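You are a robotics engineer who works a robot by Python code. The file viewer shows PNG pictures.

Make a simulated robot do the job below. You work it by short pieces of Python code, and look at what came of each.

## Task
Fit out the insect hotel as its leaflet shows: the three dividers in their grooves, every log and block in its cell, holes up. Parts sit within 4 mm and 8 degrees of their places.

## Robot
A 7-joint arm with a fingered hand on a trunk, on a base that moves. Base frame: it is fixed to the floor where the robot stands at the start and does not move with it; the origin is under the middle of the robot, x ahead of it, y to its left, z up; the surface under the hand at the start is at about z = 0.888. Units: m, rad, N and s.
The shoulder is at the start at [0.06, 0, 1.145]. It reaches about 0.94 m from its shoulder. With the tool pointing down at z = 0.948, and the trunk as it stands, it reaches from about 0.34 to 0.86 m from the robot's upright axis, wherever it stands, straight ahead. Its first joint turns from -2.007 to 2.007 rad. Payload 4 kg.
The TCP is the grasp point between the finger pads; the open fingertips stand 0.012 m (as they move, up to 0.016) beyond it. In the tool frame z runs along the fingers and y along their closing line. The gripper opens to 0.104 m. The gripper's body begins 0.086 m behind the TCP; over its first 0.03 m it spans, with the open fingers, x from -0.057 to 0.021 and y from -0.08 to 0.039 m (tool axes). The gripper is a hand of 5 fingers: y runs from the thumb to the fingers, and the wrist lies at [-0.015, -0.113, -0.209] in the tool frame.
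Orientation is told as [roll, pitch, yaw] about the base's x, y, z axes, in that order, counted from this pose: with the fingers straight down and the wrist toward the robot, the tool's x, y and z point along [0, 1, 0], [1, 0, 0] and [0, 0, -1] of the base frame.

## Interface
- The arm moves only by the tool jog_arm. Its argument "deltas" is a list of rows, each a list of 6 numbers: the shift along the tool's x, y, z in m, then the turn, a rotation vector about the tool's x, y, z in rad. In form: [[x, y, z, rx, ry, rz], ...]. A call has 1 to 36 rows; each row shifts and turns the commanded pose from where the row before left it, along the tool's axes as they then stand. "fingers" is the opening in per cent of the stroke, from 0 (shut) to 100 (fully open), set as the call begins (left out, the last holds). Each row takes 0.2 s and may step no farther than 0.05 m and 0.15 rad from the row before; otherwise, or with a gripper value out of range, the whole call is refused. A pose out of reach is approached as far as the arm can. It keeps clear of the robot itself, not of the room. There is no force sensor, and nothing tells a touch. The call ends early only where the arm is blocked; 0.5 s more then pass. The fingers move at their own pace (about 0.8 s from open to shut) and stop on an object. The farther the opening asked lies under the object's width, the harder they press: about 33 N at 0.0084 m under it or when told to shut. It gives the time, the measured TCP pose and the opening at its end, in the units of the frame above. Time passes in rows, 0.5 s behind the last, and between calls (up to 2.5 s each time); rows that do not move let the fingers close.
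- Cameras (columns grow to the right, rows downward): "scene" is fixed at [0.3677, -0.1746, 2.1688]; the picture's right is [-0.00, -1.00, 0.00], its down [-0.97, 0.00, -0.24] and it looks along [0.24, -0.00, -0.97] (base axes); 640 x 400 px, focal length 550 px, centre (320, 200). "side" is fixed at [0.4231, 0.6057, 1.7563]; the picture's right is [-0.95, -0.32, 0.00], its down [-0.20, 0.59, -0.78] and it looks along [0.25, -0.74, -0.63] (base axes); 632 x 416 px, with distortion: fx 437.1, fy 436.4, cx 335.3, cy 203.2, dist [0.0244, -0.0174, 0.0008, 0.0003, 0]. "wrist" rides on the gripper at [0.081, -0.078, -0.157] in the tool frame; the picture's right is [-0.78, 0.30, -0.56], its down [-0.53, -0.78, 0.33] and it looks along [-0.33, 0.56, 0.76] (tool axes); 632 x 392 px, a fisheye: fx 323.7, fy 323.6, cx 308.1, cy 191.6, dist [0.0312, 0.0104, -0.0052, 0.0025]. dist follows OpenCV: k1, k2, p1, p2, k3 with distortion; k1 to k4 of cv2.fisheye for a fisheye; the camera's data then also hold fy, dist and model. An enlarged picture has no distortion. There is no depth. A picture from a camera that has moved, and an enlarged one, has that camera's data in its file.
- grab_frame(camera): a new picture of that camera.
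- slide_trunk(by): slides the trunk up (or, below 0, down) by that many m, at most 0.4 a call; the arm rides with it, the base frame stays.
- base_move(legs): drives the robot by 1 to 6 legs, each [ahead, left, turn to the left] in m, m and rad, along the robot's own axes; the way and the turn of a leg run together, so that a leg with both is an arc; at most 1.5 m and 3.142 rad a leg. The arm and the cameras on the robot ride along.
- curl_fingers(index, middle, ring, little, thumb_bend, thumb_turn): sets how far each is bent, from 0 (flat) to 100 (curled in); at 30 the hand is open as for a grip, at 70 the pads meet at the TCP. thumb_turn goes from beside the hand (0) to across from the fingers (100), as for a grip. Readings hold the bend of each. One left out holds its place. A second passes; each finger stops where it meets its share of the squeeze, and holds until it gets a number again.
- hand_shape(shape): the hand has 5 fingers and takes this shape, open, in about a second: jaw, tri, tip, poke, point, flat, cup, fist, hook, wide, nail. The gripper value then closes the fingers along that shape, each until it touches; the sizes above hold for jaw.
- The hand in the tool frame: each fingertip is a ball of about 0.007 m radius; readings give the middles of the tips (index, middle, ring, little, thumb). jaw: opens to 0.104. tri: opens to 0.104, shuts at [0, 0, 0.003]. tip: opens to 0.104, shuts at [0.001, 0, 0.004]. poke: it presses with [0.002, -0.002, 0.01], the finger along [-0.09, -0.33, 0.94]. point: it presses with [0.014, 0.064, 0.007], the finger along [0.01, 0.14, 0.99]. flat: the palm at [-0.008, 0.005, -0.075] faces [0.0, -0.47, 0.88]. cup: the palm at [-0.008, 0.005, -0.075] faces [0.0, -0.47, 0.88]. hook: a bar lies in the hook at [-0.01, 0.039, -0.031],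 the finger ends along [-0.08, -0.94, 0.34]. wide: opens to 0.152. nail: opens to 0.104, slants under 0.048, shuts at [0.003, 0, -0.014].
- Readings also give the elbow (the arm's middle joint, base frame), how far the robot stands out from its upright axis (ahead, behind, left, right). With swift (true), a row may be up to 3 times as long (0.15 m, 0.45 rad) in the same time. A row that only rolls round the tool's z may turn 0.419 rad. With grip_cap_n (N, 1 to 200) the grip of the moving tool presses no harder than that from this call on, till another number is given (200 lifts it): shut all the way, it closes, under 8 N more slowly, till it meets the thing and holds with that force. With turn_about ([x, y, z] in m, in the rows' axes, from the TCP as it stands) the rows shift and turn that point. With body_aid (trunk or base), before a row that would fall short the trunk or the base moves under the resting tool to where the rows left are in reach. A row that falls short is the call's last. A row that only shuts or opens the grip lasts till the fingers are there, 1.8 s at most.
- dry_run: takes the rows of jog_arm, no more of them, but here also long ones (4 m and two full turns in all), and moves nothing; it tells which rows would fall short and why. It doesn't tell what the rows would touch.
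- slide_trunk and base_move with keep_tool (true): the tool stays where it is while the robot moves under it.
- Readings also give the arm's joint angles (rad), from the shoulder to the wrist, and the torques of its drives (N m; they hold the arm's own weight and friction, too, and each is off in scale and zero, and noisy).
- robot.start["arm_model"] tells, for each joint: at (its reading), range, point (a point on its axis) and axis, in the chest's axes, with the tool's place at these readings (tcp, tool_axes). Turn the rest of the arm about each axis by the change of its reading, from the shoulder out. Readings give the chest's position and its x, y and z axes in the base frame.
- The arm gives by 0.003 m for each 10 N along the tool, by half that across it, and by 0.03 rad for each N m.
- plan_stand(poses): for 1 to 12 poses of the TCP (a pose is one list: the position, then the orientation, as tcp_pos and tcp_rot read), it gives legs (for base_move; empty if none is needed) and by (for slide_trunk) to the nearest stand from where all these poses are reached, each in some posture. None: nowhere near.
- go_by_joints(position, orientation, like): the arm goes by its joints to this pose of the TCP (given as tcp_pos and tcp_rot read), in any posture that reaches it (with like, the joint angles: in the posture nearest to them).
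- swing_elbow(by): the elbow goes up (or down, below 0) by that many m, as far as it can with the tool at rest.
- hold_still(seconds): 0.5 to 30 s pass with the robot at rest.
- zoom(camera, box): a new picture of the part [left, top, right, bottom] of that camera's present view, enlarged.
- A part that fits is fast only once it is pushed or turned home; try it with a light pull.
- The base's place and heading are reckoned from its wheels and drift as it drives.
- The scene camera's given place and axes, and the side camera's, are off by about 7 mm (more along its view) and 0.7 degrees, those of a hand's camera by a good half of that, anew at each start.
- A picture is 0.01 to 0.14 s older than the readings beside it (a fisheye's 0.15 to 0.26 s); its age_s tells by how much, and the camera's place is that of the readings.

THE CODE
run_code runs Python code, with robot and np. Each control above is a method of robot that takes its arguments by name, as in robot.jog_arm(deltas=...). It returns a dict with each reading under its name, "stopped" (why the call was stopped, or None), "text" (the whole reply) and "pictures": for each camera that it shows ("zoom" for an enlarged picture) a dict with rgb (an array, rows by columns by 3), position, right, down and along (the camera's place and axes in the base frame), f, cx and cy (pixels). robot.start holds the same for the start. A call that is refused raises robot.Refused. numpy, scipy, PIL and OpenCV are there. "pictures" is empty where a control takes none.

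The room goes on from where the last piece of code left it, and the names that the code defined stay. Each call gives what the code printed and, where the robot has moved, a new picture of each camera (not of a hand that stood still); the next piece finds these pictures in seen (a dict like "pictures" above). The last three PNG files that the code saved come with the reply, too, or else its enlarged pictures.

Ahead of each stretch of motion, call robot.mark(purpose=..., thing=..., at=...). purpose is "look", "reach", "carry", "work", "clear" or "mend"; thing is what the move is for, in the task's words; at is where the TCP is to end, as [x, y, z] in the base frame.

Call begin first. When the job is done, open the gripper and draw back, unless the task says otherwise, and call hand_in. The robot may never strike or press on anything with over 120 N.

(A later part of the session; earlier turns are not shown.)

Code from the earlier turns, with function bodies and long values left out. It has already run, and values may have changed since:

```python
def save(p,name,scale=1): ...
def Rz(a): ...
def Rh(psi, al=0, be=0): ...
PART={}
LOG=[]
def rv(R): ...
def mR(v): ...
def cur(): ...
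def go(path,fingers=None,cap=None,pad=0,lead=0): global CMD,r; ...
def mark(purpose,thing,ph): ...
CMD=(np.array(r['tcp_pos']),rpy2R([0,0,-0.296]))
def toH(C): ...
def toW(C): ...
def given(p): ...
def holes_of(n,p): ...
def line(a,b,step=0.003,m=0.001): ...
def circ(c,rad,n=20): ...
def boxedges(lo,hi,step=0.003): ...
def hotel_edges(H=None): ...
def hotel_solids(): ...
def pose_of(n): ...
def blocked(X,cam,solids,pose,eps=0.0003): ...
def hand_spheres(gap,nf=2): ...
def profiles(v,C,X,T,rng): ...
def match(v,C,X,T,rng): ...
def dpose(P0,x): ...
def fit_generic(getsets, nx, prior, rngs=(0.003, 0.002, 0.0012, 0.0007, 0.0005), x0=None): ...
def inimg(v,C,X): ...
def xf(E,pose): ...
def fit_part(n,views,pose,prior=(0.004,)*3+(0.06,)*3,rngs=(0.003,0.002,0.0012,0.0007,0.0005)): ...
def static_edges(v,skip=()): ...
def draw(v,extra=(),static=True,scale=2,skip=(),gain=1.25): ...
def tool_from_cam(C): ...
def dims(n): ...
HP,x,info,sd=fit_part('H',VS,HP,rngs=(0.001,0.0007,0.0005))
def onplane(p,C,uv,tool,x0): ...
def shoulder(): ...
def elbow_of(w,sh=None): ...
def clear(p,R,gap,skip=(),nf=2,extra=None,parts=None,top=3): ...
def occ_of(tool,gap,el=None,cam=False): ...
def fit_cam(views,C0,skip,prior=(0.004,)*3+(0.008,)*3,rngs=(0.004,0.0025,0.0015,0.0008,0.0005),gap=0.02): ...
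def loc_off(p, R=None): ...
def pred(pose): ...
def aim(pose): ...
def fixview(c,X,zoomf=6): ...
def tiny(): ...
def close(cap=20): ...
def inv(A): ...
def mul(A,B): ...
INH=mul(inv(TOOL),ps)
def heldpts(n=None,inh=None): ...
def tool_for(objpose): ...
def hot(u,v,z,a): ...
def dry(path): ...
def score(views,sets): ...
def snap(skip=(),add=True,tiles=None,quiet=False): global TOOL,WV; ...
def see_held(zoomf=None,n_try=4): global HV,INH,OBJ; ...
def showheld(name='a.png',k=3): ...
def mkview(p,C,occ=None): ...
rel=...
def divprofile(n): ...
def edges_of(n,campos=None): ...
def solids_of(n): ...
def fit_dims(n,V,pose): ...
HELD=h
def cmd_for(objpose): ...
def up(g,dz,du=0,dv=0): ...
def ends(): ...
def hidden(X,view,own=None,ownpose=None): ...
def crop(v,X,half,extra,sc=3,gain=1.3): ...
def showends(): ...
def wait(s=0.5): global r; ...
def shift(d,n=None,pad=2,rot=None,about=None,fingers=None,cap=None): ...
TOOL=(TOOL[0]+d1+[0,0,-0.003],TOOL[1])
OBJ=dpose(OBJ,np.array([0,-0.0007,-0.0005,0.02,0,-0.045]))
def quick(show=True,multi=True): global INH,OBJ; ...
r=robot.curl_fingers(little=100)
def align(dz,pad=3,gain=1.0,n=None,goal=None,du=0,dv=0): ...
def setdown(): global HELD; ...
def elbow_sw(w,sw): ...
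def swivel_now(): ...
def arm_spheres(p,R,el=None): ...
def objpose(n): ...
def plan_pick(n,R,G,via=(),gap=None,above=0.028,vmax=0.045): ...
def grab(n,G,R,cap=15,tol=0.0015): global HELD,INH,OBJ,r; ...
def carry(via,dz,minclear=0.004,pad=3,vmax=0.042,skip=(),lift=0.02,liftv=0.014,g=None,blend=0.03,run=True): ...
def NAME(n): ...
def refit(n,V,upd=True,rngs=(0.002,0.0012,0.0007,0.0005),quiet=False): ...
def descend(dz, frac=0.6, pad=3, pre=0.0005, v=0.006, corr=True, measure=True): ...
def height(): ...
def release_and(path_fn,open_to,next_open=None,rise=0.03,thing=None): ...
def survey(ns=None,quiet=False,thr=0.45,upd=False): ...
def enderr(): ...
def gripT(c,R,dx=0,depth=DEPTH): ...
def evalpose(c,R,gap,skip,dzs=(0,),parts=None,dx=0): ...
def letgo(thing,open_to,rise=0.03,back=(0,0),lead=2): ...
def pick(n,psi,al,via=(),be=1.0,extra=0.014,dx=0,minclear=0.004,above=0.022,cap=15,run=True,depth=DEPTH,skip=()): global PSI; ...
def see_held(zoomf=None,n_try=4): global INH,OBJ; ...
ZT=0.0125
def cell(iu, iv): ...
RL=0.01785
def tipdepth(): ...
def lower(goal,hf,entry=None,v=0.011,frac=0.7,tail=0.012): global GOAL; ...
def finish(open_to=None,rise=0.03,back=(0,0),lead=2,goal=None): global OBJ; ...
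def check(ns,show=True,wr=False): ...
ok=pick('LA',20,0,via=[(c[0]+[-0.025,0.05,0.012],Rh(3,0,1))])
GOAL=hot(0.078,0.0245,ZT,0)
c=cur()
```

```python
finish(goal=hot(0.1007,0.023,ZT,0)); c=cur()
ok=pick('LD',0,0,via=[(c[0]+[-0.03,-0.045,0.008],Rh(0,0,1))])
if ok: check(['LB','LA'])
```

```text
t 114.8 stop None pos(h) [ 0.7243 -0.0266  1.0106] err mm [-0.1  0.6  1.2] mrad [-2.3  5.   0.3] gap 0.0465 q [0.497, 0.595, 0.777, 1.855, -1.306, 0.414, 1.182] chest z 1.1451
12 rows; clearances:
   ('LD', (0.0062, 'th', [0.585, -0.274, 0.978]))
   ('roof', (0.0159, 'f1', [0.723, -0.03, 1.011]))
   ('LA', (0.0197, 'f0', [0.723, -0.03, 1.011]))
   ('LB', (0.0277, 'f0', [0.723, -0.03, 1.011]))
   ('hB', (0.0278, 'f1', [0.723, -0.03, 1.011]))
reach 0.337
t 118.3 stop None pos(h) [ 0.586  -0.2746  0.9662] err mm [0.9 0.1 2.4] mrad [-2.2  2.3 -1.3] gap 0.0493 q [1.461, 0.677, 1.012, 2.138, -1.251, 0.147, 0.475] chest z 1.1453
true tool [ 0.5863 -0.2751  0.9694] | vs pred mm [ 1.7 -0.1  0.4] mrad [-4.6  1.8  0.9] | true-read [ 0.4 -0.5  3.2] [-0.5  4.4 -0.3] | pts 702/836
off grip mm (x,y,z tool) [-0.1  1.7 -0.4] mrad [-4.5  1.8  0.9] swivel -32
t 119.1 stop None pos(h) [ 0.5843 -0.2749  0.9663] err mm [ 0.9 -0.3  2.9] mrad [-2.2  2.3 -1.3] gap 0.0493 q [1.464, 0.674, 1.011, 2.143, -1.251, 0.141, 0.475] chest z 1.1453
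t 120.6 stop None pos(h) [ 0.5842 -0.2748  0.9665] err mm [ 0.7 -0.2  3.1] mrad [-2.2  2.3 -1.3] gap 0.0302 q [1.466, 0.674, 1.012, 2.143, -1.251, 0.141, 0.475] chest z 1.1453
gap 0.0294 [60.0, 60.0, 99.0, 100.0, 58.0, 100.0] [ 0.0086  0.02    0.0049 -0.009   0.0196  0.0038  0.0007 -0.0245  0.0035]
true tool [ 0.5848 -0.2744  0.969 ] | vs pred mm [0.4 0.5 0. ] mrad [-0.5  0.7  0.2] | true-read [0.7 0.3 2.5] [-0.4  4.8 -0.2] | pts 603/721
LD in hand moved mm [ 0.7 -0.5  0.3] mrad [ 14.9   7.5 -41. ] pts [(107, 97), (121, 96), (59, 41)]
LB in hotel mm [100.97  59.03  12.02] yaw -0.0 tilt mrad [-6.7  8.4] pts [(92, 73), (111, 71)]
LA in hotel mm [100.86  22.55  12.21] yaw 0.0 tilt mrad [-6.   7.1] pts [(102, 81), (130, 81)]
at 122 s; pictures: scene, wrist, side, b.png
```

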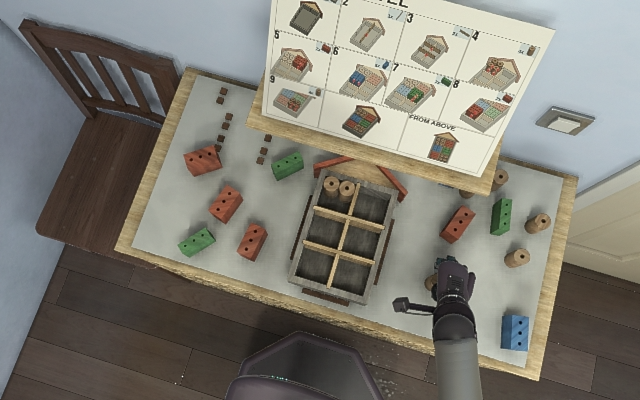

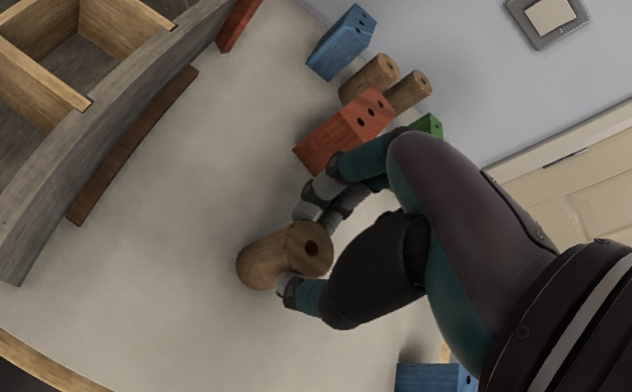

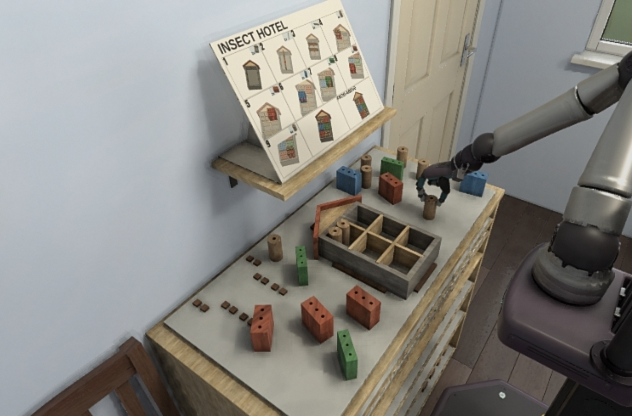

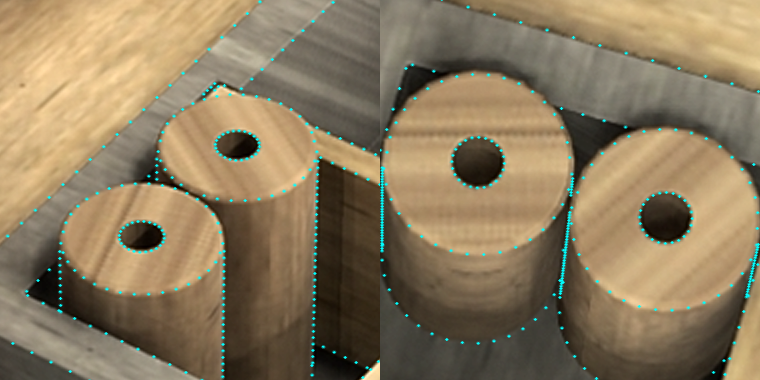

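```python
GOAL=hot(0.0645,0.041,ZT,0); c=cur()
if carry([(c[0]+[0.005,0.01,0.088],c[1]),([0.655,-0.05,1.056],None),([0.678,-0.012,1.054],None)],0.058+0.007,minclear=0.003):
    print('tip depth',tipdepth())
    lower(hot(0.0628,0.078-RL+0.0005,ZT,0),tipdepth()+0.0008,entry=hot(0.0655,0.042,ZT,0),tail=0.025); showheld()
```

```text
14 rows; clearances:
   ('LA', (0.0051, 'held', [0.688, -0.007, 1.046]))
   ('LB', (0.0051, 'held', [0.688, -0.007, 1.046]))
   ('D1', (0.0087, 'held', [0.688, -0.007, 1.046]))
   ('DL', (0.0209, 'held', [0.681, -0.012, 1.053]))
   ('hR', (0.0212, 'held', [0.623, -0.156, 1.059]))
t 125.9 stop None pos(h) [ 0.6879 -0.005   1.043 ] err mm [0.1 1.1 1.9] mrad [-0.   3.5  0.9] gap 0.0289 q [0.567, 0.487, 0.939, 1.948, -1.299, 0.518, 1.234] chest z 1.1451
true tool [ 0.6876 -0.0062  1.0458] | vs pred mm [-0.5  0.4 -0.2] mrad [ 3.6 -0.6  0. ] | true-read [-0.3 -1.2  2.8] [-0.   3.3 -1.3] | pts 1174/1387
LD in hand moved mm [-0.2  0.1  0.6] mrad [  0.7  -6.2 -46.1] pts [(107, 95), (118, 100)]
bottom centre - goal mm [-0.22  0.84 65.48] rot mrad [ 4.3 -7.  -0. ] bottom z 0.9808
tip depth 0.01695422261153645
t 128.4 stop None pos(h) [0.6868 0.0115 0.9952] err mm [ 0.2 -1.5  1.8] mrad [-2.1  7.6  2.8] gap 0.0289 q [0.407, 0.578, 0.806, 1.965, -1.539, 0.515, 1.497] chest z 1.1451
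true tool [0.6869 0.0117 0.9986] | vs pred mm [ 0.2 -0.8 -0.2] mrad [1.6 4.  1.3] | true-read [0.1 0.2 3.4] [ 1.9  4.4 -2.5] | pts 899/1028
LD in hand moved mm [ 1.2 -1.2 -2.5] mrad [ 22.4  11.2 -17.5] pts [(64, 63), (63, 37)]
bottom centre - goal mm [ 0.59 -0.81 15.72] rot mrad [23.8 14.1  1.1] bottom z 0.931
at 128 s; pictures: scene, wrist, side, a.png
```

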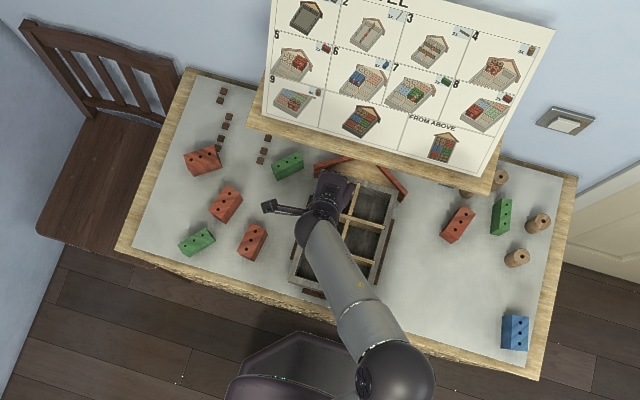

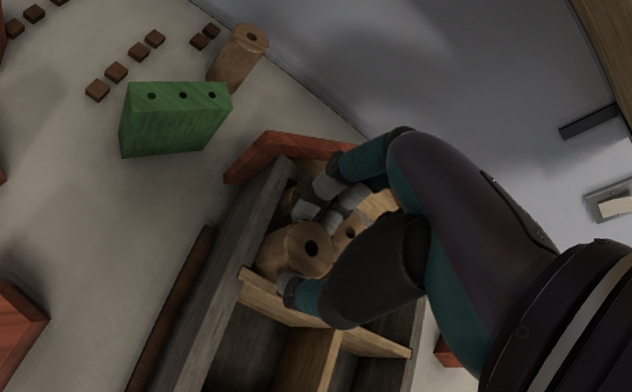

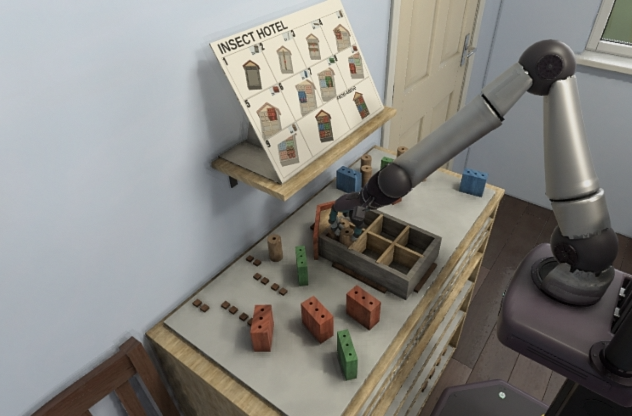

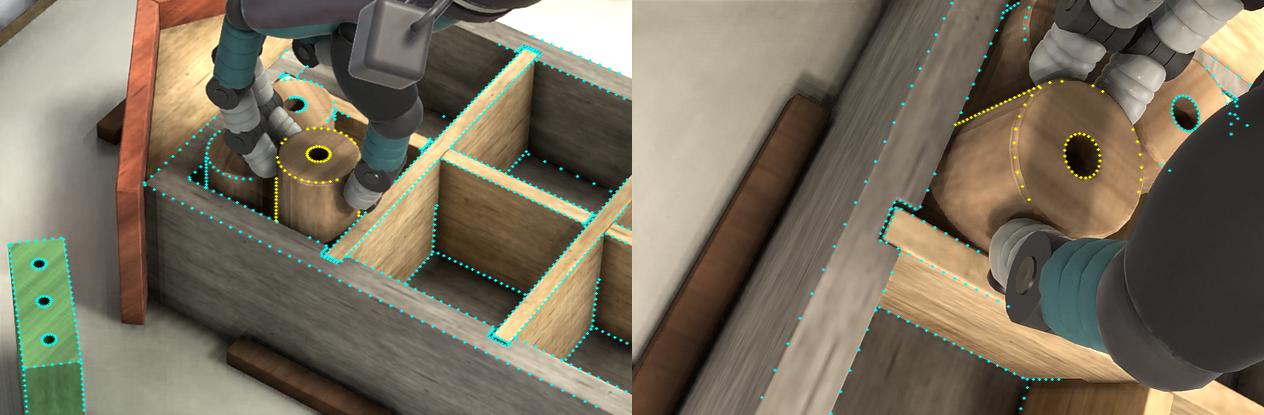

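```python
finish(goal=hot(0.0634,0.0598,ZT,0),rise=0.022); c=cur()
ok=pick('LE',-10,0,via=[(c[0]+[-0.01,-0.06,0.005],Rh(0,0,1)),([0.675,-0.33,1.015],None)])
if ok: check(['LB','LA','LD'])
```

```text
t 130.6 stop None pos(h) [0.6852 0.0129 1.0179] err mm [-1.4 -0.1  2.5] mrad [-0.1  7.6  2.8] gap 0.0454 q [0.454, 0.536, 0.869, 1.957, -1.422, 0.534, 1.388] chest z 1.1449
15 rows; clearances:
   ('LE', (0.0063, 'th', [0.691, -0.439, 0.975]))
   ('LB', (0.0222, 'f0', [0.686, 0.01, 1.017]))
   ('LA', (0.0239, 'f1', [0.686, 0.01, 1.017]))
   ('LD', (0.0244, 'th', [0.686, 0.01, 1.017]))
   ('GC', (0.0252, 'f0', [0.687, -0.412, 1.001]))
reach 0.509
t 135.0 stop None pos(h) [ 0.6897 -0.4382  0.9659] err mm [-0.6  0.   1.3] mrad [3.7 6.6 2.5] gap 0.0485 q [1.382, 1.068, 1.07, 1.522, -1.051, 0.501, 0.094] chest z 1.1443
true tool [ 0.6901 -0.4369  0.9695] | vs pred mm [-0.8  1.8  0.3] mrad [5.1 2.5 3.1] | true-read [0.4 1.3 3.6] [-0.1  1.9 -0.7] | pts 977/1091
off grip mm (x,y,z tool) [ 1.6 -1.1 -0.4] mrad [5.1 2.5 3.1] swivel -50
t 136.5 stop None pos(h) [ 0.6899 -0.4376  0.9645] err mm [-0.3  0.6 -0.1] mrad [3.7 6.6 2.5] gap 0.0291 q [1.381, 1.068, 1.07, 1.518, -1.051, 0.501, 0.094] chest z 1.1443
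gap 0.0287 [60.0, 59.0, 98.0, 100.0, 59.0, 100.0] [ 0.0097  0.0193  0.0038 -0.0077  0.0219  0.004   0.0002 -0.0234  0.0028]
true tool [ 0.6908 -0.4369  0.9694] | vs pred mm [ 0.6  0.1 -0. ] mrad [0.3 1.  0.4] | true-read [0.9 0.6 4.7] [-0.4  2.6 -0.7] | pts 883/975
LE in hand moved mm [ 0.7 -1.3  0.3] mrad [ 31.2   5.9 -40.7] pts [(103, 84), (115, 96), (66, 48)]
LB in hotel mm [100.97  59.03  12.09] yaw -0.01 tilt mrad [-16.4  -1.8] pts [(72, 54), (132, 65)]
LA in hotel mm [100.84  22.56  12.19] yaw 0.0 tilt mrad [-13.1   7.6] pts [(78, 57), (130, 75)]
LD in hotel mm [62.94 59.91 12.17] yaw -0.0 tilt mrad [-10.7  -2.3] pts [(77, 63), (131, 86)]
at 137 s; pictures: scene, wrist, side, b.png
```

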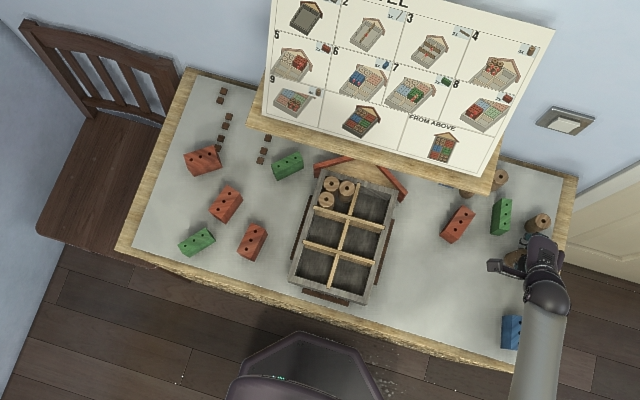

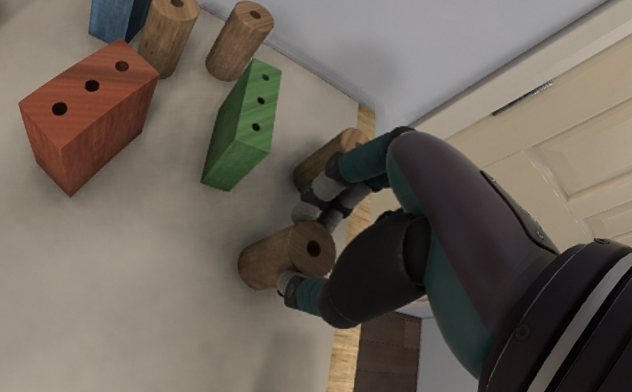

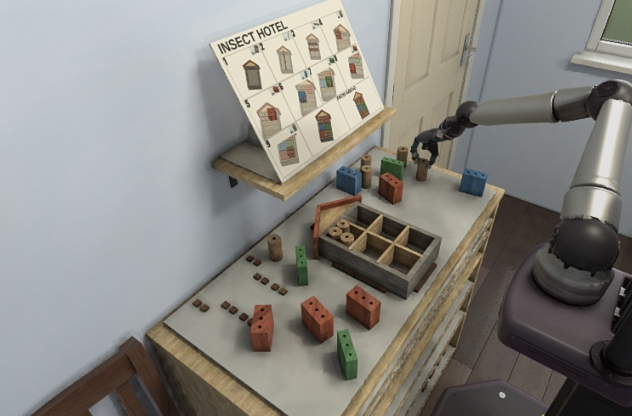

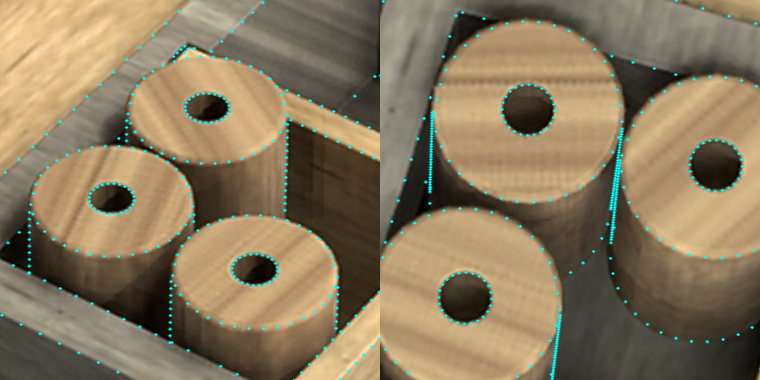

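```python
GOAL=hot(0.0636,0.023,ZT,0); c=cur()
if carry([(c[0]+[-0.008,0.01,0.09],c[1]),([0.665,-0.2,1.061],None),([0.68,-0.04,1.062],None)],0.07+0.004,minclear=0.003):
    descend(0.009,v=0.004); showheld()
```

```text
17 rows; clearances:
   ('LD', (0.0055, 'held', [0.686, -0.023, 1.055]))
   ('LA', (0.0056, 'held', [0.686, -0.023, 1.055]))
   ('DL', (0.0173, 'held', [0.686, -0.023, 1.055]))
   ('D1', (0.0174, 'held', [0.686, -0.023, 1.055]))
   ('RD', (0.0252, 'held', [0.673, -0.299, 1.063]))
t 142.4 stop None pos(h) [ 0.685  -0.0227  1.0524] err mm [-1.2 -0.2  2. ] mrad [1.7 3.9 2.2] gap 0.0283 q [0.644, 0.461, 0.976, 1.958, -1.243, 0.506, 1.152] chest z 1.1468
true tool [ 0.6857 -0.0223  1.0552] | vs pred mm [-0.8  0.6 -0.1] mrad [ 3.8  0.7 -0.2] | true-read [0.7 0.4 2.8] [-1.1  4.  -2.5] | pts 1282/1562
LE in hand moved mm [-2.5  2.3  3.9] mrad [ -4.1 -12.7  -0. ] pts [(106, 62), (117, 91)]
bottom centre - goal mm [-2.49  2.89 77.87] rot mrad [ -0.2 -11.9  -0.4] bottom z 0.9931
t 143.8 stop None pos(h) [ 0.6892 -0.0272  1.043 ] err mm [ 0.1 -1.8  1.6] mrad [0.6 7.8 1.1] gap 0.0283 q [0.621, 0.49, 0.948, 1.946, -1.265, 0.508, 1.159] chest z 1.1467
true tool [ 0.6892 -0.0261  1.046 ] | vs pred mm [-0.  -0.3 -0.3] mrad [ 0.4  3.5 -0. ] | true-read [0.  1.1 3. ] [-2.6  3.3 -1.4] | pts 1179/1471
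LE in hand moved mm [ 2.3 -1.9 -3.3] mrad [  1.6  10.8 -41.2] pts [(104, 93), (114, 94)]
bottom centre - goal mm [ 2.04 -2.89 65.44] rot mrad [-0.9  9.2 -0.3] bottom z 0.9807
at 144 s; pictures: scene, wrist, side, a.png
```

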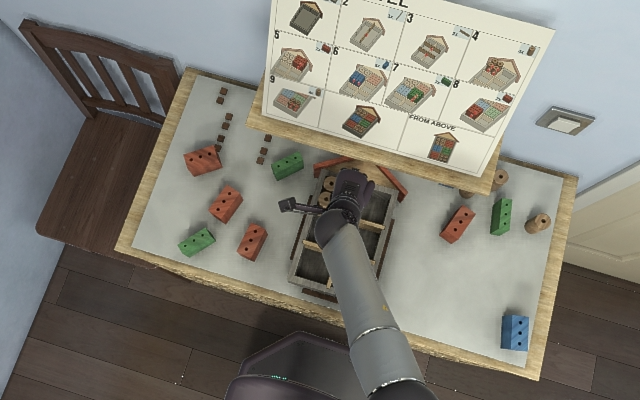

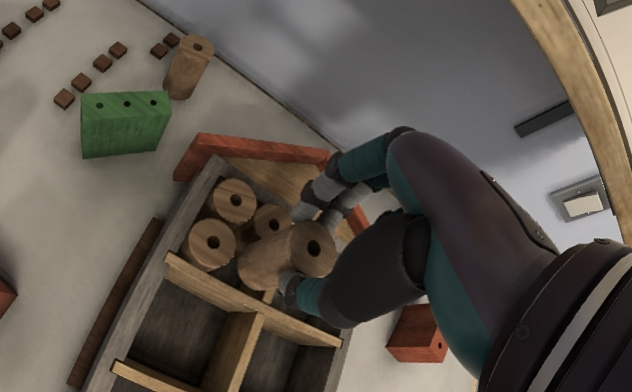

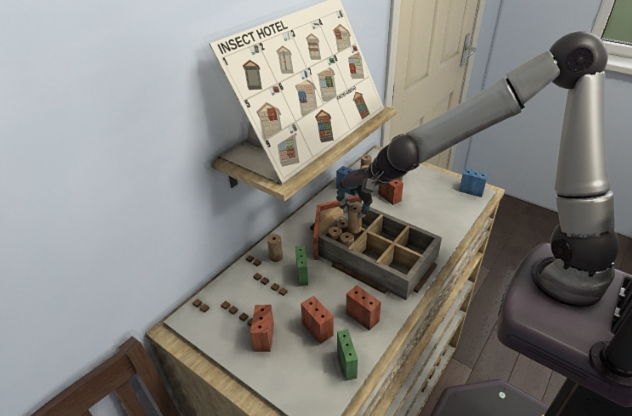

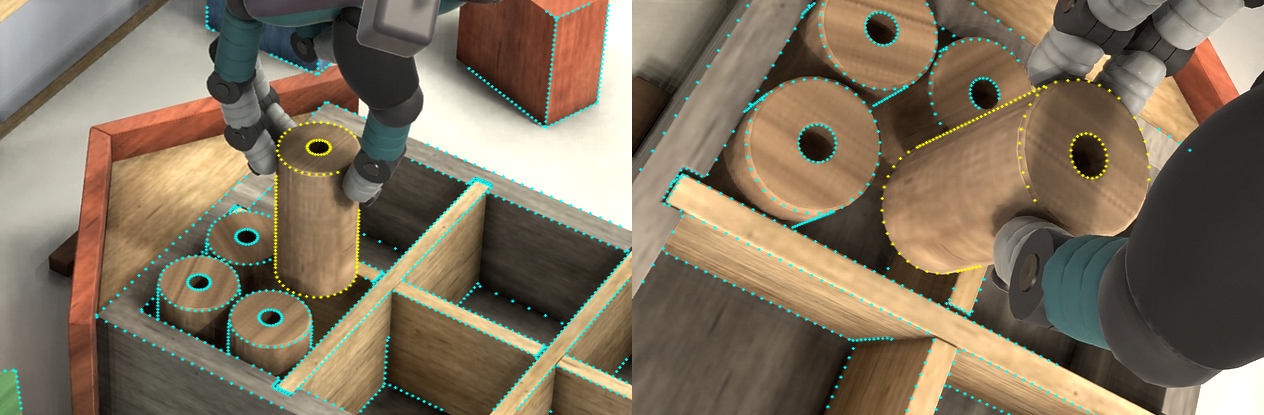

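```python
def fit_part2(n,views,pose,p0,Wp,rngs=(0.003,0.002,0.0012,0.0007,0.0005)):
    # start at pose; prior centred on p0 with weight matrix Wp (6x6, on [dp, drot])
    x0=np.r_[pose[0]-p0[0],rv(pose[1]@p0[1].T)]; Wi=np.linalg.inv(Wp)*0.002
    def gs(y,masks):
        ps=dpose(p0,Wi@y/0.002)
        if masks is None:
            o=[]
            for v in views:
                E=edges_of(n,(v['C'][0]-ps[0])@ps[1]); X,T=xf(E,ps); k=inimg(v,v['C'],X); E=E[k]; o.append(E[~hidden(X[k],v,n,ps)] if len(E) else E)
            return o
        return [(v,v['C'],*xf(E,ps)) for v,E in zip(views,masks)]
    y,info,sd=fit_generic(lambda z,m:gs(z/0.001,m),6,np.full(6,0.001),rngs,x0=(Wp@x0)*0.001)
    y=y/0.001; return dpose(p0,Wi@y/0.002),float(y@y),info
def see_held(zoomf=None,n_try=4,ontable=False,loose=False):
    global INH,HV,OBJ
    p0=mul(TOOL,INH); X=p0[0]-[0,0,0.035]; HV=[fixview('D',X,6),fixview('S',X,6)]; V=WV+HV; best=None; rs=np.random.RandomState(1)
    ray=np.array([0,0,1.]) if ontable else (X-WV[0]['C'][0])/np.linalg.norm(X-WV[0]['C'][0])
    Wp=np.zeros((6,6)); k=(1/0.0001 if ontable else 1/0.00015) if not loose else 1/0.002; Pr=np.outer(ray,ray)
    Wp[:3,:3]=(np.eye(3)-Pr)/0.002+Pr*k; Wp[3:,3:]=np.diag([1/0.03,1/0.03,1/0.05 if HELD[0]!='L' else 1/0.001])
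    for k in range(n_try):
        p=p0 if k==0 else dpose(p0,np.r_[(np.eye(3)-Pr)@rs.randn(3)*0.001,rs.randn(2)*0.015,rs.randn()*0.03*(HELD[0]!='L')])
        ps,pen,info=fit_part2(HELD,V,p,p0,Wp); S_=[]
        for v in V:
            Xe,Te=xf(edges_of(HELD,(v['C'][0]-ps[0])@ps[1]),ps); kk=inimg(v,v['C'],Xe); Xe,Te=Xe[kk],Te[kk]
            if len(Xe): kk=~hidden(Xe,v,HELD,ps); Xe,Te=Xe[kk],Te[kk]
            S_.append((v['C'],Xe,Te))
        s=score(V,S_)-0.5*pen
        if best is None or s>best[0]: best=(s,ps,info)
    s,OBJ,info=best
    if HELD[0]=='L':
        z=OBJ[1][:,2]; x=TOOL[1][:,1]-z*(TOOL[1][:,1]@z); x/=np.linalg.norm(x); OBJ=(OBJ[0],np.c_[x,np.cross(z,x),z])
    INH=mul(inv(TOOL),OBJ); global MOVED; MOVED=np.linalg.norm(OBJ[0]-p0[0])
    print(HELD,'in hand moved mm',((OBJ[0]-p0[0])*1000).round(1),'mrad',(rv(OBJ[1]@p0[1].T)*1000).round(1)[:2 if HELD[0]=='L' else 3],'pts',[(a,b) for a,b,_ in info if a])
    return OBJ
def grab(n,G,R,cap=15,tol=0.002):
    global HELD,INH,OBJ,r
    snap(); e=(TOOL[0]-G); ey=e@R[:,1]; print('off grip mm (x,y,z tool)',((e@R)*1000).round(1),'swivel',swivel_now())
    if abs(ey)>tol or np.linalg.norm(e)>0.0033:
        c=cur(); go([(c[0]-e,c[1])],pad=0)
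    go([cur()],fingers=0,cap=cap)
    r=robot.curl_fingers(little=100); r['cmd']=CMD; LOG.append(r); print('gap',r['finger_gap'],r['bend'],np.array(r['fingertips'])[[0,1,4]].ravel())
    snap(skip=[n],add=False)
    HELD=n; OBJ=pose_of(n); INH=mul(inv(TOOL),OBJ); PART.pop(n); see_held(ontable=True)
see_held(); rel(); check(['LA','LD'],wr=True,show=False)
descend(0.013,v=0.004); showheld()
```

```text
LE in hand moved mm [ 0. -0. -0.] mrad [0.  0.4] pts [(104, 91), (114, 93)]
bottom centre - goal mm [ 2.03 -2.9  65.43] rot mrad [-0.8  9.5 -0.3] bottom z 0.9807
LA in hotel mm [101.09  22.78  12.36] yaw -0.0 tilt mrad [-7.   1.4] pts [(53, 40), (39, 27)]
LD in hotel mm [62.92 59.92 11.94] yaw 0.06 tilt mrad [-45.3  34.7] pts [(78, 45), (50, 29), (4, 3), (5, 3), (94, 71)]
t 145.6 stop None pos(h) [ 0.6864 -0.0234  1.0285] err mm [-0.3 -0.9  0.1] mrad [1.1 4.5 2.2] gap 0.0283 q [0.576, 0.497, 0.895, 1.97, -1.353, 0.476, 1.258] chest z 1.1468
true tool [ 0.6871 -0.0238  1.0323] | vs pred mm [ 0.3 -0.8 -1.1] mrad [1.7 1.9 0. ] | true-read [ 0.7 -0.4  3.8] [-1.4  5.5 -2.6] | pts 1143/1398
LE in hand moved mm [ 0.1 -0.2 -0.2] mrad [14.5  0.6] pts [(97, 80), (98, 69)]
bottom centre - goal mm [ 0.46  0.39 51.56] rot mrad [15.9  3.4 -0.1] bottom z 0.9668
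at 146 s; pictures: scene, wrist, side, a.png
```

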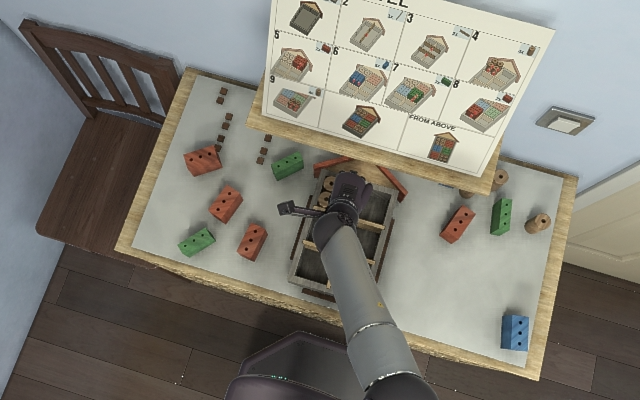

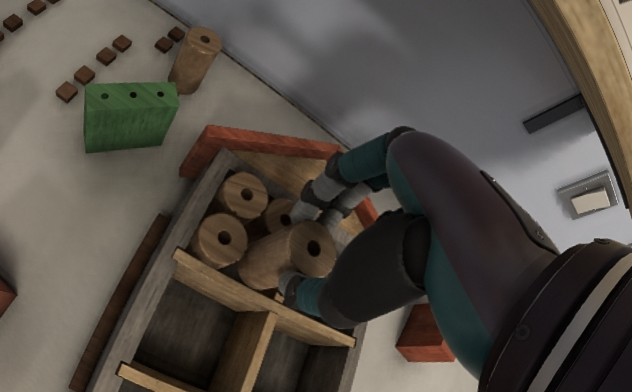

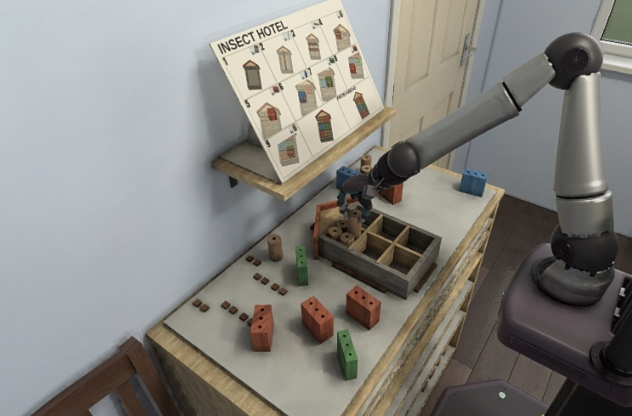

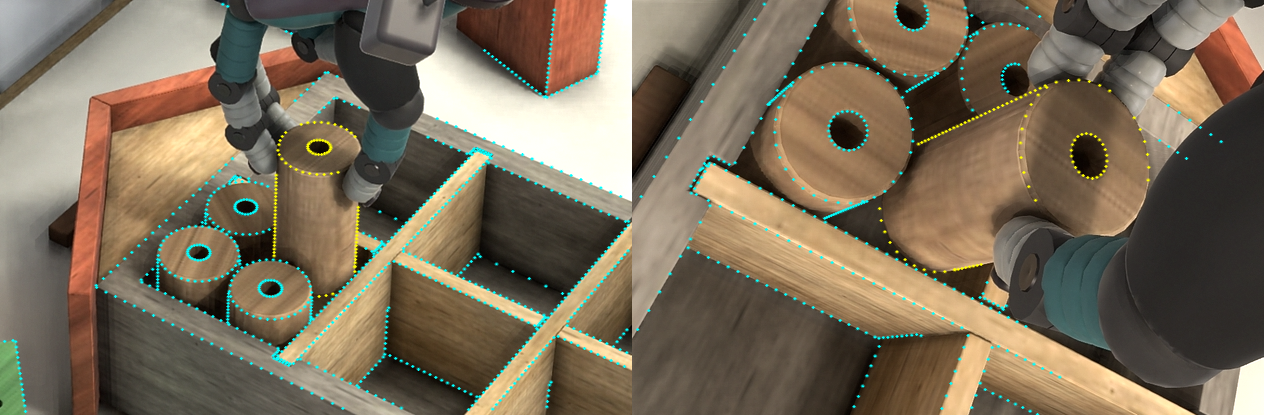

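```python
for n in('LA','LB','LD'): PART[n].pop('R',None)
def check(ns,show=True,wr=False):
    X=np.mean([PART[n]['c'] for n in ns],0); V=[fixview('D',X),fixview('S',X)]
    for n in ns:
        VV=V+(WV if wr else []); p0=(PART[n]['c'],HP[1]@Rz(np.radians(PART[n]['a'])))
        ps,x,info,sd=fit_part(n,VV,p0,prior=(0.003,0.003,0.0005,0.001,0.001,0.05 if n[0]!='L' else 1e-5),rngs=(0.003,0.002,0.0012,0.0007,0.0005))
        q=mul(inv(HP),ps); PART[n]=dict(c=ps[0],a=float(np.degrees(np.arctan2(q[1][1,0],q[1][0,0]))),R=ps[1])
        print(n,'in hotel mm',(q[0]*1000).round(2),'yaw',round(PART[n]['a'],2),'pts',[(a,b) for a,b,_ in info if a])
    if show: save(np.hstack([crop(v,X,190,[],sc=2) for v in V]),'b.png')
descend(height()-tipdepth()-0.0008,corr=False,v=0.01,pad=2)
if height()<0.02:
    finish(rise=0.022); c=cur()
    ok=pick('RC',PART['RC']['a']+90,0,via=[(c[0]+[-0.04,0.04,0.004],Rh(20,0,1))])
    if ok: check(['LB','LA','LD','LE']); showheld()
```

```text
t 147.5 stop None pos(h) [ 0.6856 -0.0224  0.9971] err mm [-1.   0.   3.7] mrad [1.1 4.5 2.2] gap 0.0283 q [0.508, 0.562, 0.815, 1.993, -1.562, 0.457, 1.457] chest z 1.1466
true tool [ 0.6868 -0.0228  0.9995] | vs pred mm [-0.   0.3  0.8] mrad [1.9 1.6 0. ] | true-read [ 1.1 -0.4  2.4] [-0.2  5.7 -3. ] | pts 939/1134
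LE in hand moved mm [ 0.  -0.1 -0.2] mrad [24.5 17.4] pts [(60, 50), (60, 34)]
bottom centre - goal mm [-1.09  2.99 18.54] rot mrad [41.6 21.   0.4] bottom z 0.9338
t 149.8 stop None pos(h) [ 0.6877 -0.021   1.0172] err mm [1.1 1.4 1.8] mrad [1.1 4.5 2.2] gap 0.045 q [0.541, 0.52, 0.859, 1.976, -1.424, 0.469, 1.328] chest z 1.1466
16 rows; clearances:
   ('RC', (0.0068, 'f1', [0.551, 0.145, 0.975]))
   ('LA', (0.0219, 'f0', [0.686, -0.022, 1.017]))
   ('LB', (0.0227, 'f0', [0.686, -0.022, 1.017]))
   ('LE', (0.0245, 'th', [0.686, -0.022, 1.017]))
   ('LD', (0.0268, 'f0', [0.672, -0.008, 1.022]))
reach 0.374
t 153.4 stop None pos(h) [0.5489 0.1459 0.9667] err mm [-0.8 -0.3  3. ] mrad [-4.1  2.7 -2.7] gap 0.0486 q [0.665, 1.182, 1.419, 2.026, -1.127, 0.618, -0.236] chest z 1.1446
true tool [0.5501 0.1452 0.971 ] | vs pred mm [-0.9  0.2  1.9] mrad [-3.5 -1.1 -1.8] | true-read [ 1.3 -0.6  4.3] [-4.7  1.2 -0.9] | pts 382/454
off grip mm (x,y,z tool) [ 0.9  0.1 -1.9] swivel -66
t 155.1 stop None pos(h) [0.5488 0.1458 0.9664] err mm [-0.9 -0.3  2.7] mrad [-4.1  2.7 -2.7] gap 0.0307 q [0.665, 1.182, 1.417, 2.026, -1.127, 0.616, -0.236] chest z 1.1446
gap 0.0315 [59.0, 59.0, 100.0, 100.0, 58.0, 100.0] [ 0.0093  0.022   0.0034 -0.0085  0.0212  0.0034  0.0004 -0.0241  0.003 ]
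true tool [0.5502 0.1455 0.9699] | vs pred mm [-0.1  0.3 -0.7] mrad [-2.3  0.3 -0.5] | true-read [ 1.4 -0.4  3.5] [-6.3  1.7 -1.1] | pts 256/292
RC in hand moved mm [0.2 0.2 0.3] mrad [ 0.1  7.5 -5.1] pts [(10, 9), (146, 123), (5, 3), (142, 117), (103, 82)]
LB in hotel mm [101.05  59.08  12.14] yaw -0.0 pts [(73, 52), (108, 58)]
LA in hotel mm [100.68  23.42  12.39] yaw 0.0 pts [(63, 38), (131, 99)]
LD in hotel mm [62.97 59.89 12.13] yaw 0.06 pts [(77, 61), (129, 73)]
LE in hotel mm [63.2  24.17 12.28] yaw 0.01 pts [(67, 48), (128, 88)]
at 156 s; pictures: scene, wrist, side, b.png, a.png
```

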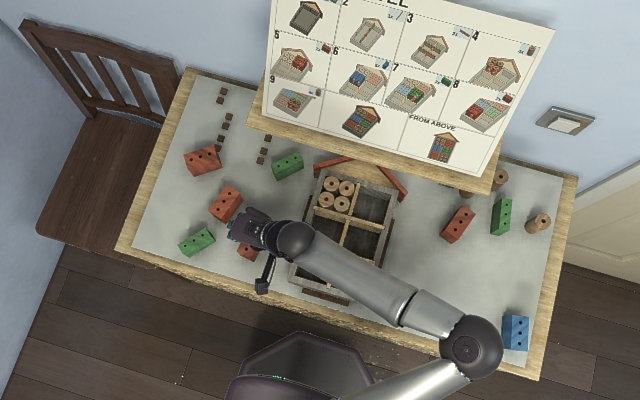

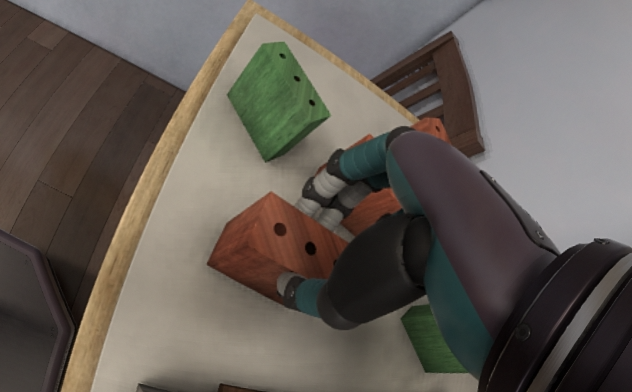

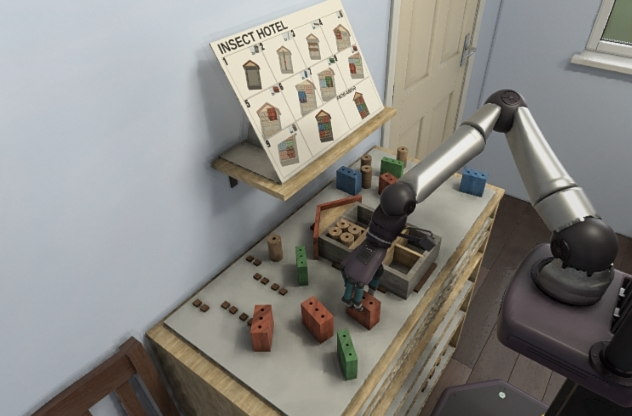

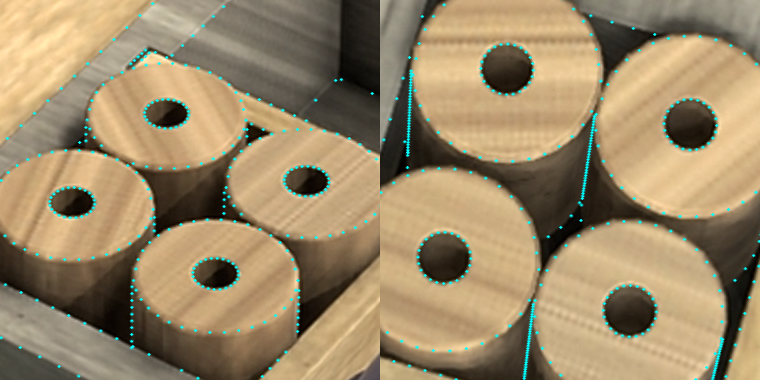

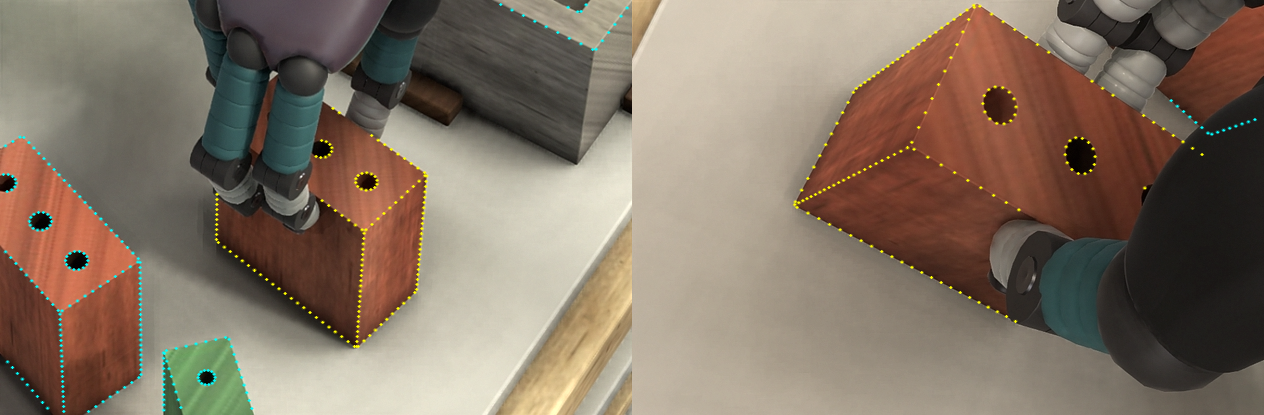

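```python
def corners(ce):
    d=dims(HELD); q=mul(inv(HP),OBJ)
    X=np.array([q[0]+q[1]@[a*d[0]/2,b*d[1]/2,-d[2]] for a in(-1,1) for b in(-1,1)])
    m=np.array([X[:,0].min()-ce[0],ce[1]-X[:,0].max(),X[:,1].min()-ce[2],ce[3]-X[:,1].max()])
    print('play front/back/right/left mm',(m*1000).round(2),'lowest over rim',(X[:,2].min()*1000).round(1)); return m
CE=cell(2,0); print(CE); vm=CE[2:].mean()
GOAL=hot(0.086,vm,ZT,-90); c=cur()
if carry([(c[0]+[0.003,-0.005,0.09],Rh(75,0,1)),([0.62,-0.03,1.06],Rh(25,0,1)),([0.695,-0.088,1.056],None)],0.058+0.006,minclear=0.003):
    corners(CE); showheld()
```

```text
[ 0.0442  0.119  -0.078  -0.0041]
19 rows; clearances:
   ('hR', (0.0062, 'held', [0.709, -0.089, 1.046]))
   ('DL', (0.0063, 'held', [0.709, -0.089, 1.046]))
   ('LE', (0.0098, 'held', [0.685, -0.081, 1.061]))
   ('LA', (0.0105, 'held', [0.705, -0.089, 1.05]))
   ('D1', (0.0208, 'held', [0.69, -0.084, 1.06]))
t 160.5 stop None pos(h) [ 0.7076 -0.0878  1.0422] err mm [-1.7  0.2  1.3] mrad [-5.   5.5  4.6] gap 0.0313 q [0.829, 0.583, 1.037, 1.897, -1.236, 0.487, 0.949] chest z 1.1448
true tool [ 0.7085 -0.0879  1.0461] | vs pred mm [-1.   0.8  0.4] mrad [-4.4  0.3  3.2] | true-read [ 0.9 -0.1  3.9] [-1.2  3.1 -1.7] | pts 1524/1956
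RC in hand moved mm [ 0.2 -0.3 -0.2] mrad [3.5 2.4 0.5] pts [(10, 9), (145, 139), (5, 3), (179, 169), (40, 34)]
bottom centre - goal mm [-1.01  0.41 64.26] rot mrad [-0.8  2.7  3.7] bottom z 0.9794
play front/back/right/left mm [22.83 16.03  1.32  0.49] lowest over rim 6.7
at 161 s; pictures: scene, wrist, side, a.png
```

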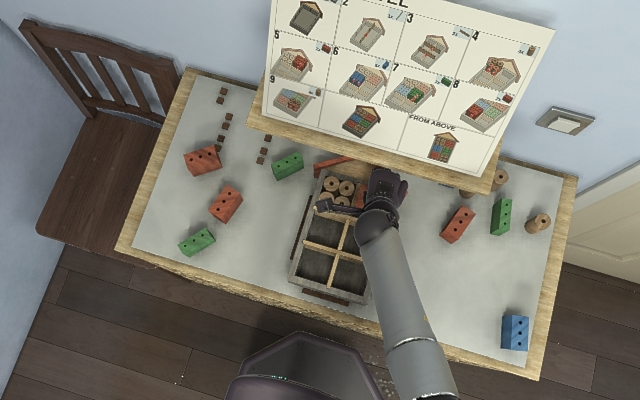

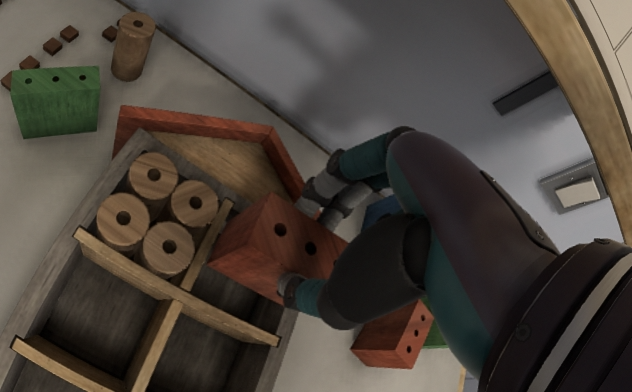

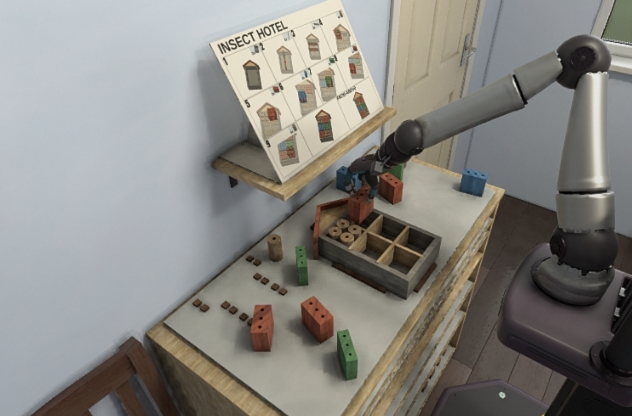

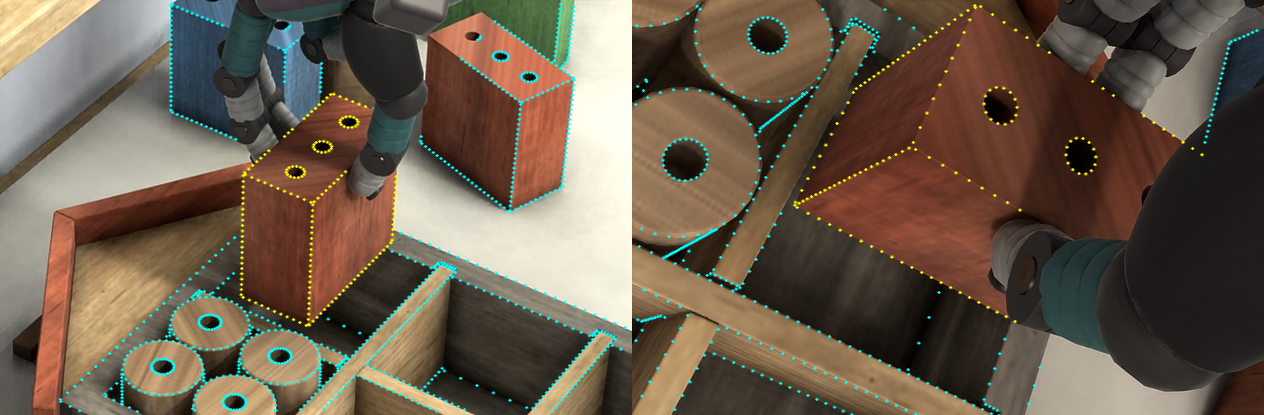

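```python
def enter(dz,ce,frac=0.5):
    h=height(); descend(dz,frac=frac,v=0.004,pad=2); m=corners(ce); return (h-height())>dz-0.0025 and MOVED<0.0012 and height()<0.0555
if enter(0.011,CE):
    print('tip depth',tipdepth())
    lower(hot(0.119-0.01785+0.0003,vm,ZT,-90),tipdepth()-0.0125+0.001,entry=hot(0.092,vm,ZT,-90) if False else None,tail=0.035); corners(CE)
showheld()
```

```text
t 162.2 stop None pos(h) [ 0.7078 -0.0891  1.0317] err mm [-2.5 -0.7  1.8] mrad [-5.3 -1.1 -0.6] gap 0.0313 q [0.796, 0.585, 0.986, 1.909, -1.293, 0.454, 1.018] chest z 1.1448
true tool [ 0.7092 -0.0892  1.0353] | vs pred mm [-0.8 -0.4  0.4] mrad [-1.5 -6.2 -4.3] | true-read [ 1.5 -0.1  3.6] [ 0.6  3.5 -3. ] | pts 1519/1914
RC in hand moved mm [0.  0.1 0.1] mrad [ 0.5 -0.2 -0.1] pts [(10, 10), (146, 141), (5, 3), (163, 149), (43, 37)]
bottom centre - goal mm [ 0.25 -0.65 53.6 ] rot mrad [ 1.5 -5.  -4.7] bottom z 0.9687
play front/back/right/left mm [24.05 14.73  0.24  1.54] lowest over rim -4.0
tip depth 0.014877981125395179
t 164.9 stop None pos(h) [ 0.724  -0.0869  0.982 ] err mm [-1.6  0.7  2.4] mrad [-4.3  3.3  2.1] gap 0.0313 q [0.668, 0.693, 0.843, 1.878, -1.513, 0.414, 1.201] chest z 1.1443
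true tool [ 0.7245 -0.0878  0.9857] | vs pred mm [-0.8  0.6  0.5] mrad [-3.7  1.3  3.1] | true-read [ 0.5 -0.8  3.7] [-1.6  5.4  0.2] | pts 1209/1462
RC in hand moved mm [-0.1 -0.1 -0.4] mrad [-12.3  -2.3  -5.3] pts [(9, 9), (93, 90), (5, 2), (115, 100), (38, 35)]
bottom centre - goal mm [-0.42 -0.4   3.6 ] rot mrad [-13.    2.6  -0.9] bottom z 0.9187
play front/back/right/left mm [38.96  0.09  0.56  1.36] lowest over rim -54.4
at 165 s; pictures: scene, wrist, side, a.png
```

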